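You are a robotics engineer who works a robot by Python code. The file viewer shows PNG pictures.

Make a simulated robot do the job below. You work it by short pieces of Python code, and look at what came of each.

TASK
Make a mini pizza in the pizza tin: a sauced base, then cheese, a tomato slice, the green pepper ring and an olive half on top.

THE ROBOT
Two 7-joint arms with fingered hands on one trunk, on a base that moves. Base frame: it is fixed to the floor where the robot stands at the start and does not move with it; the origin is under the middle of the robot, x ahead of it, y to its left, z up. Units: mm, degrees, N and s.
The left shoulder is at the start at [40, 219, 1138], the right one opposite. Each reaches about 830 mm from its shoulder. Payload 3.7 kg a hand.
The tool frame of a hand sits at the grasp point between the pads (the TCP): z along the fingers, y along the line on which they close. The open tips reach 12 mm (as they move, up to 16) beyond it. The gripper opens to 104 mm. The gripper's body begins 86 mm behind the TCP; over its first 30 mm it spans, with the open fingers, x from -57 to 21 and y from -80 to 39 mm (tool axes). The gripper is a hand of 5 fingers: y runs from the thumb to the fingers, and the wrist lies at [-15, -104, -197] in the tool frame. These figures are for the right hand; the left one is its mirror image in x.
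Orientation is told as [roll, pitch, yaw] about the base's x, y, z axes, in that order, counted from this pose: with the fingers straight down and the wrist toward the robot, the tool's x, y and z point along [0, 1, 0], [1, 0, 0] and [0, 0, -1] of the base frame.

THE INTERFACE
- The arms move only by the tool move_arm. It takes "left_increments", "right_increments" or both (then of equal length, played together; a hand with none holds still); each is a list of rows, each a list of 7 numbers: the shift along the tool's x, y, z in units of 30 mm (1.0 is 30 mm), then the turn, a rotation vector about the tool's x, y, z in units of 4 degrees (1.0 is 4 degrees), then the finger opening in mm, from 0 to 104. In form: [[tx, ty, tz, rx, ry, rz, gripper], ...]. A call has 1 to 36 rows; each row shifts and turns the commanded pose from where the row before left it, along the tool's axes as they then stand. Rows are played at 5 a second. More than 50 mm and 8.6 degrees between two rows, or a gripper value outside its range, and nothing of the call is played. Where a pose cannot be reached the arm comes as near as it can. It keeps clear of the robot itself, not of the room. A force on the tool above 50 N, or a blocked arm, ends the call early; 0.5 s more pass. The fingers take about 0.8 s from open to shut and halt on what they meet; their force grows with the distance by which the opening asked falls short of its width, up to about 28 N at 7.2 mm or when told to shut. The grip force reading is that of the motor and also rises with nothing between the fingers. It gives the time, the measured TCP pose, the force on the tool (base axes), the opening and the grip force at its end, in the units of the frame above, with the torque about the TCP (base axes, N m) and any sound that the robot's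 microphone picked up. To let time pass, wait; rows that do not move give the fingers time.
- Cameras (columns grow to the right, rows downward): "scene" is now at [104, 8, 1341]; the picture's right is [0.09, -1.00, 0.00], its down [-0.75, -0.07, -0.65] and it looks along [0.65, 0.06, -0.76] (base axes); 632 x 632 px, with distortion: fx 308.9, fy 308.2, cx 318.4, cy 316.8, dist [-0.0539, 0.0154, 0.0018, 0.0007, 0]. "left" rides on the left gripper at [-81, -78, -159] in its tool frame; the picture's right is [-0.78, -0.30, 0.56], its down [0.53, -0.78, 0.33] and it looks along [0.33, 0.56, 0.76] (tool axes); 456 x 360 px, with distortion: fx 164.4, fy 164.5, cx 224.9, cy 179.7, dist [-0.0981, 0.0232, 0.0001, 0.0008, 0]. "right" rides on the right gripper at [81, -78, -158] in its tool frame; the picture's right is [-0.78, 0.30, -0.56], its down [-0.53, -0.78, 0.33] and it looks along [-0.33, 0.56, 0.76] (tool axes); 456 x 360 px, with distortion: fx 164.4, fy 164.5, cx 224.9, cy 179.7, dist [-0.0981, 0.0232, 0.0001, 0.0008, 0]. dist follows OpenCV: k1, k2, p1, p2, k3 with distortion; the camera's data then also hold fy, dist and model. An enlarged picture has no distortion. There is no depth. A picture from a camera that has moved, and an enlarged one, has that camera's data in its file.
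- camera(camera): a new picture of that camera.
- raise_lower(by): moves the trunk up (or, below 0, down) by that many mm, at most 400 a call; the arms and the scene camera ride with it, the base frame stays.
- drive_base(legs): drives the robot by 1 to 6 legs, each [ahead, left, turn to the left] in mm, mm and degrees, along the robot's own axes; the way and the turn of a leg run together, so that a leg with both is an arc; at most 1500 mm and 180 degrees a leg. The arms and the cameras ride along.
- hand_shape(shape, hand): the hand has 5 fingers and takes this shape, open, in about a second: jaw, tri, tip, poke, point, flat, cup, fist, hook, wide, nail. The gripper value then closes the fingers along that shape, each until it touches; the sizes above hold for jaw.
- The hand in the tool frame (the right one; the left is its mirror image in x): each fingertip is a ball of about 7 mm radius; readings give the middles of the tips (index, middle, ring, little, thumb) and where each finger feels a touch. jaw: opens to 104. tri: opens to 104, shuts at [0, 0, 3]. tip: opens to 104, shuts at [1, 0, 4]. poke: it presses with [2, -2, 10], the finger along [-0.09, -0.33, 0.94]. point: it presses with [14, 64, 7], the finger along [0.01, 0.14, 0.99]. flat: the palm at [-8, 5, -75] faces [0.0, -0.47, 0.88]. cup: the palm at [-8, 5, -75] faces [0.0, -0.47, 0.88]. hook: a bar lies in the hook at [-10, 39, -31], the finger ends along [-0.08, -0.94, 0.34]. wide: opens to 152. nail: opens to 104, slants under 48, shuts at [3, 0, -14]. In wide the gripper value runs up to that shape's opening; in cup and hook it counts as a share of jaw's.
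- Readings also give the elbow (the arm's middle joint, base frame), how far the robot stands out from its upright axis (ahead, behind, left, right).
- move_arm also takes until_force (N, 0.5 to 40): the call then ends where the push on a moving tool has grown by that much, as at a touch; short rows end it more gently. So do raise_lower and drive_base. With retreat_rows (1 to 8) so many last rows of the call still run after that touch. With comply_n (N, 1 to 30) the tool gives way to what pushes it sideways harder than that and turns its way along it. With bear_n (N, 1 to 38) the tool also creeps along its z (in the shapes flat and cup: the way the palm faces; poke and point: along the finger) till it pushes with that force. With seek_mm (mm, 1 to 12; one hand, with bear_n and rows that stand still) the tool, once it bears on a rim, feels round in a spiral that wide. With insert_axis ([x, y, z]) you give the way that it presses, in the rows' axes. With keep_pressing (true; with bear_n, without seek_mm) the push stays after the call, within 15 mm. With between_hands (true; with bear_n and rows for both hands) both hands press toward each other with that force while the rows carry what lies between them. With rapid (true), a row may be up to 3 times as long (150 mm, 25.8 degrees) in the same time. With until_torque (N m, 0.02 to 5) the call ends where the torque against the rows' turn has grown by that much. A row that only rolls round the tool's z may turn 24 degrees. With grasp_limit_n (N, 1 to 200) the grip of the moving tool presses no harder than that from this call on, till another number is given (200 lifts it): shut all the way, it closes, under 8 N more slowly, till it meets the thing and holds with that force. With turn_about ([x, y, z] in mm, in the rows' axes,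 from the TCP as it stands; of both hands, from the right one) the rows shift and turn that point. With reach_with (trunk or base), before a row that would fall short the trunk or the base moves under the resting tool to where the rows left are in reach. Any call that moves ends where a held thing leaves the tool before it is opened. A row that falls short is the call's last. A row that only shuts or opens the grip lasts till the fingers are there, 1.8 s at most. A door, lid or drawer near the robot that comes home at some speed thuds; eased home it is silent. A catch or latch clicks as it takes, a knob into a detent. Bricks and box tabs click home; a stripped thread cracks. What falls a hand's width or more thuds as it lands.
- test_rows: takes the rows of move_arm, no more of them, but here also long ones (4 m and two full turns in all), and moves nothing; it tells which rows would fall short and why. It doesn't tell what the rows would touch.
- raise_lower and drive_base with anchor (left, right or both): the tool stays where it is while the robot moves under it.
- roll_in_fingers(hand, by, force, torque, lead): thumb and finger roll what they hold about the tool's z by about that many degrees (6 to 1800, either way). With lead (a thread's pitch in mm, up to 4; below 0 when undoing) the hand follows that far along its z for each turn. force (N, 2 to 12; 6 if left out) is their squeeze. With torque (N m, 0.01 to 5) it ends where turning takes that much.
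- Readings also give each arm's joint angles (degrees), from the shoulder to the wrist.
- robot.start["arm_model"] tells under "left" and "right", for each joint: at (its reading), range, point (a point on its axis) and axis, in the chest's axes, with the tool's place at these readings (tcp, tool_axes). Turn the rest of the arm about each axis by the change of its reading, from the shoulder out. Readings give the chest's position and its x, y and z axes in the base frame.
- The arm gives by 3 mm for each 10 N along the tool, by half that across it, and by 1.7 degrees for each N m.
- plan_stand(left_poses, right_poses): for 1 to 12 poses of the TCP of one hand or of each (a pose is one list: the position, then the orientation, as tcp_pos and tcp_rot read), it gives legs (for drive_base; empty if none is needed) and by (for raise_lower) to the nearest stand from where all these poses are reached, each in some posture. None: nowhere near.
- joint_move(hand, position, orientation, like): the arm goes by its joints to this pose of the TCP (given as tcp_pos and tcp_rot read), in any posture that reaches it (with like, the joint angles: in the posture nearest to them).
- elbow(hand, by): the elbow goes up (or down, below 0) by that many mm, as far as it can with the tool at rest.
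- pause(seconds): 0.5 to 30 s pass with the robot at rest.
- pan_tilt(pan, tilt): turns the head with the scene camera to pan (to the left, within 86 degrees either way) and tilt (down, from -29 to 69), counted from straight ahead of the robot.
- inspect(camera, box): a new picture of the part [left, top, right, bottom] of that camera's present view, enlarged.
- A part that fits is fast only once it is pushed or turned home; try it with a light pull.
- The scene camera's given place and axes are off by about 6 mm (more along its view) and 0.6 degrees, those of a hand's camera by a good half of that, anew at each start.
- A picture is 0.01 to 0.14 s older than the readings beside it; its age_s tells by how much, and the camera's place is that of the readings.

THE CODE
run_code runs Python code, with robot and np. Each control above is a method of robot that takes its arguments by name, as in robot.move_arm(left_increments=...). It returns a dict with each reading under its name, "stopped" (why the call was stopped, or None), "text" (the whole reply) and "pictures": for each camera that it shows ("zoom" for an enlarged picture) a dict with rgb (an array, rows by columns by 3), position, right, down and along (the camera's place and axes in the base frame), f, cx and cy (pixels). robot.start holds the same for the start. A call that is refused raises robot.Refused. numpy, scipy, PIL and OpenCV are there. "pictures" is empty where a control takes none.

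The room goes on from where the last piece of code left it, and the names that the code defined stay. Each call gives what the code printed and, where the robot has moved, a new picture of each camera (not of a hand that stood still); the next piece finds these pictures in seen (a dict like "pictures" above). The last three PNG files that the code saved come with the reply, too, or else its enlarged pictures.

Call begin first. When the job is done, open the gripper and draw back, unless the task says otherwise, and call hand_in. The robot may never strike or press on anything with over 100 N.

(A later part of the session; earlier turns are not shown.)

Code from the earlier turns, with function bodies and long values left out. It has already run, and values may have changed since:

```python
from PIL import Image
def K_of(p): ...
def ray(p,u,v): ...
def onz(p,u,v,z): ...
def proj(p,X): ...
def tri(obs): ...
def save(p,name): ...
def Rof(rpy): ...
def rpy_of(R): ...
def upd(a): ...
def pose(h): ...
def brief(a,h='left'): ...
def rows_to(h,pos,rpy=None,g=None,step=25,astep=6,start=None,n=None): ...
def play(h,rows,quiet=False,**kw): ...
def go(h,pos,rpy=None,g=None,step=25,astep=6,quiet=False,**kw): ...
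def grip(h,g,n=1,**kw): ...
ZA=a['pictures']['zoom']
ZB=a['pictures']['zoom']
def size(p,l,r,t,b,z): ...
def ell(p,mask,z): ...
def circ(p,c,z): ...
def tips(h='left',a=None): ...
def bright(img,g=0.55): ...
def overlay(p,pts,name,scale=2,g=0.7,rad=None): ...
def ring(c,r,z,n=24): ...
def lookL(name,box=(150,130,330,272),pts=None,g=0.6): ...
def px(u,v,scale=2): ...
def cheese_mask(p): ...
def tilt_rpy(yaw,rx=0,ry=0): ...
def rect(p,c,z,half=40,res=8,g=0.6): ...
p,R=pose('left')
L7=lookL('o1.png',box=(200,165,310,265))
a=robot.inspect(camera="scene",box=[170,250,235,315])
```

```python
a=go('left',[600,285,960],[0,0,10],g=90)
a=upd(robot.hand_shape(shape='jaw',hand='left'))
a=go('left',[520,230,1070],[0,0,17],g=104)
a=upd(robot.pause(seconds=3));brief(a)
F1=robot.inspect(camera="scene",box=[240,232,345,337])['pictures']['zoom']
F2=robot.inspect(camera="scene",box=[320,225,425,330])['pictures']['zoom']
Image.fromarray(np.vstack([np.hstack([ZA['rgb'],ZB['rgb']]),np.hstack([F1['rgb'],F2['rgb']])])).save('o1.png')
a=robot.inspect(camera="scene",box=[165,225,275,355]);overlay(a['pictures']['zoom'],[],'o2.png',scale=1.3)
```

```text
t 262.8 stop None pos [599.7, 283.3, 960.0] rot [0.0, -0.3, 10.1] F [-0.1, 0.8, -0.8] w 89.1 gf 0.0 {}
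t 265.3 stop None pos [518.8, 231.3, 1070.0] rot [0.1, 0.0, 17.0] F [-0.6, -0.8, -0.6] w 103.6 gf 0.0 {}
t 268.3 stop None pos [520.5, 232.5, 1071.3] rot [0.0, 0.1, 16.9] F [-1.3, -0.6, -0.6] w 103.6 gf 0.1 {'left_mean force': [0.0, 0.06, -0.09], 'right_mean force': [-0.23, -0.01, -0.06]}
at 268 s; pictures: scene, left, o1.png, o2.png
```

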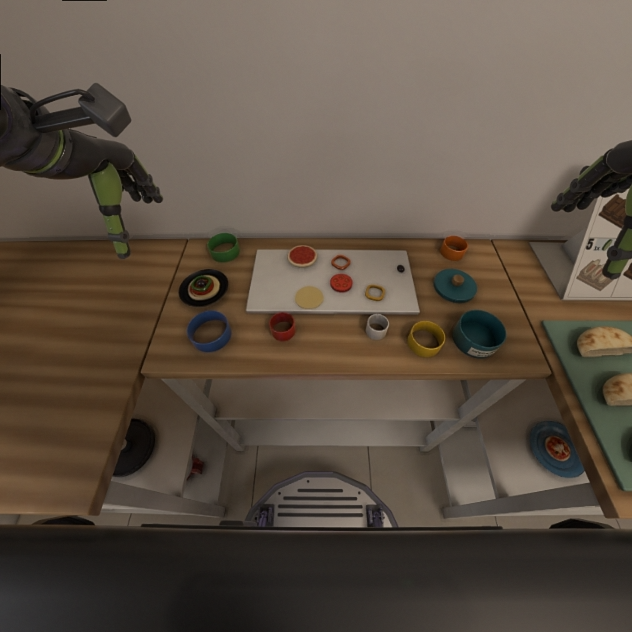

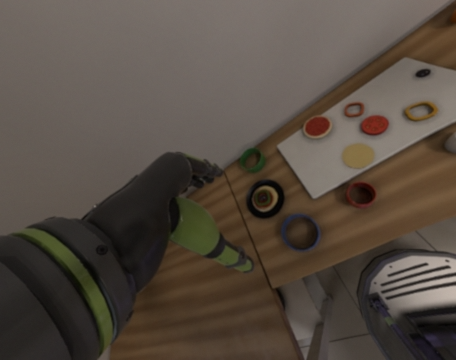

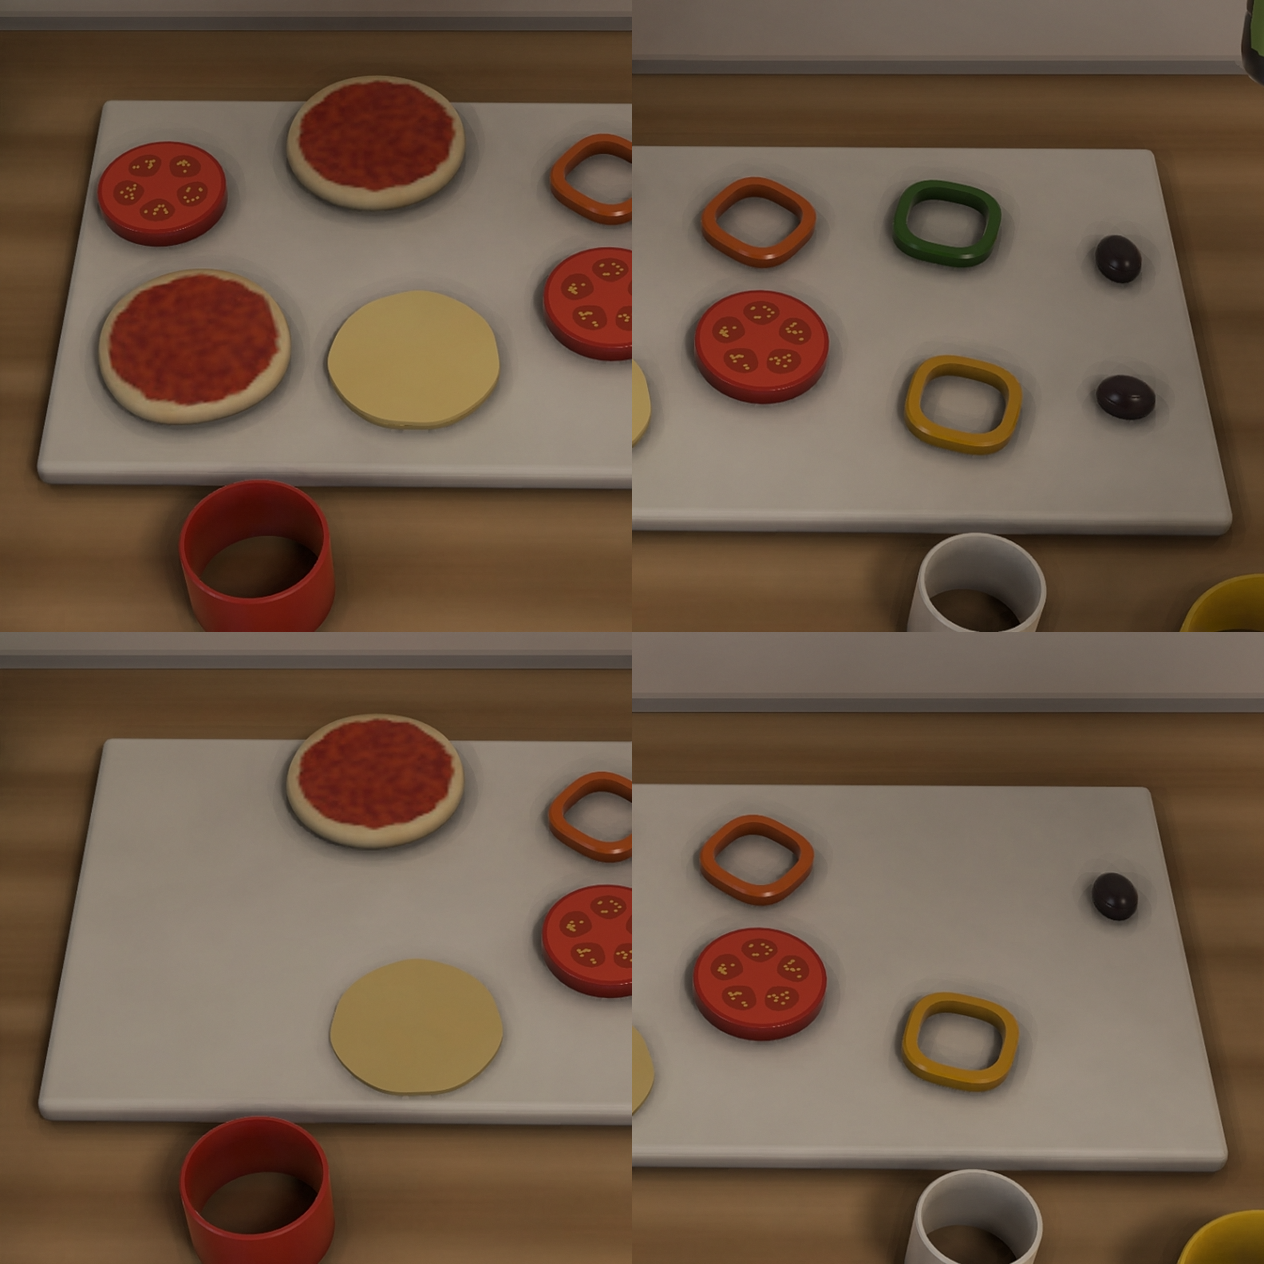

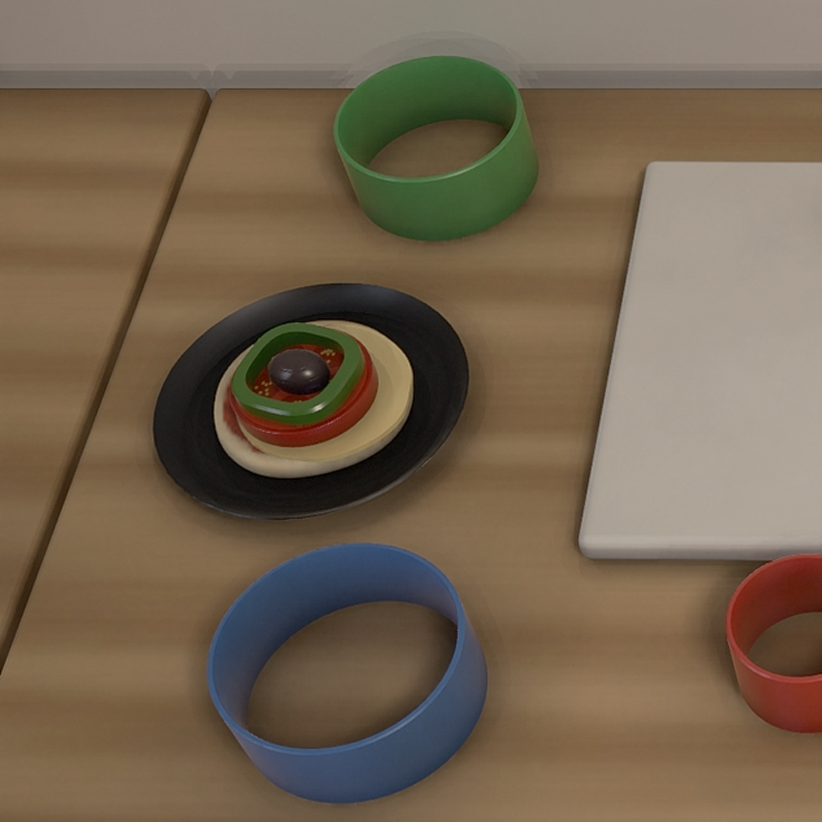

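Request:
hand_in()

```text
Handed in.
```

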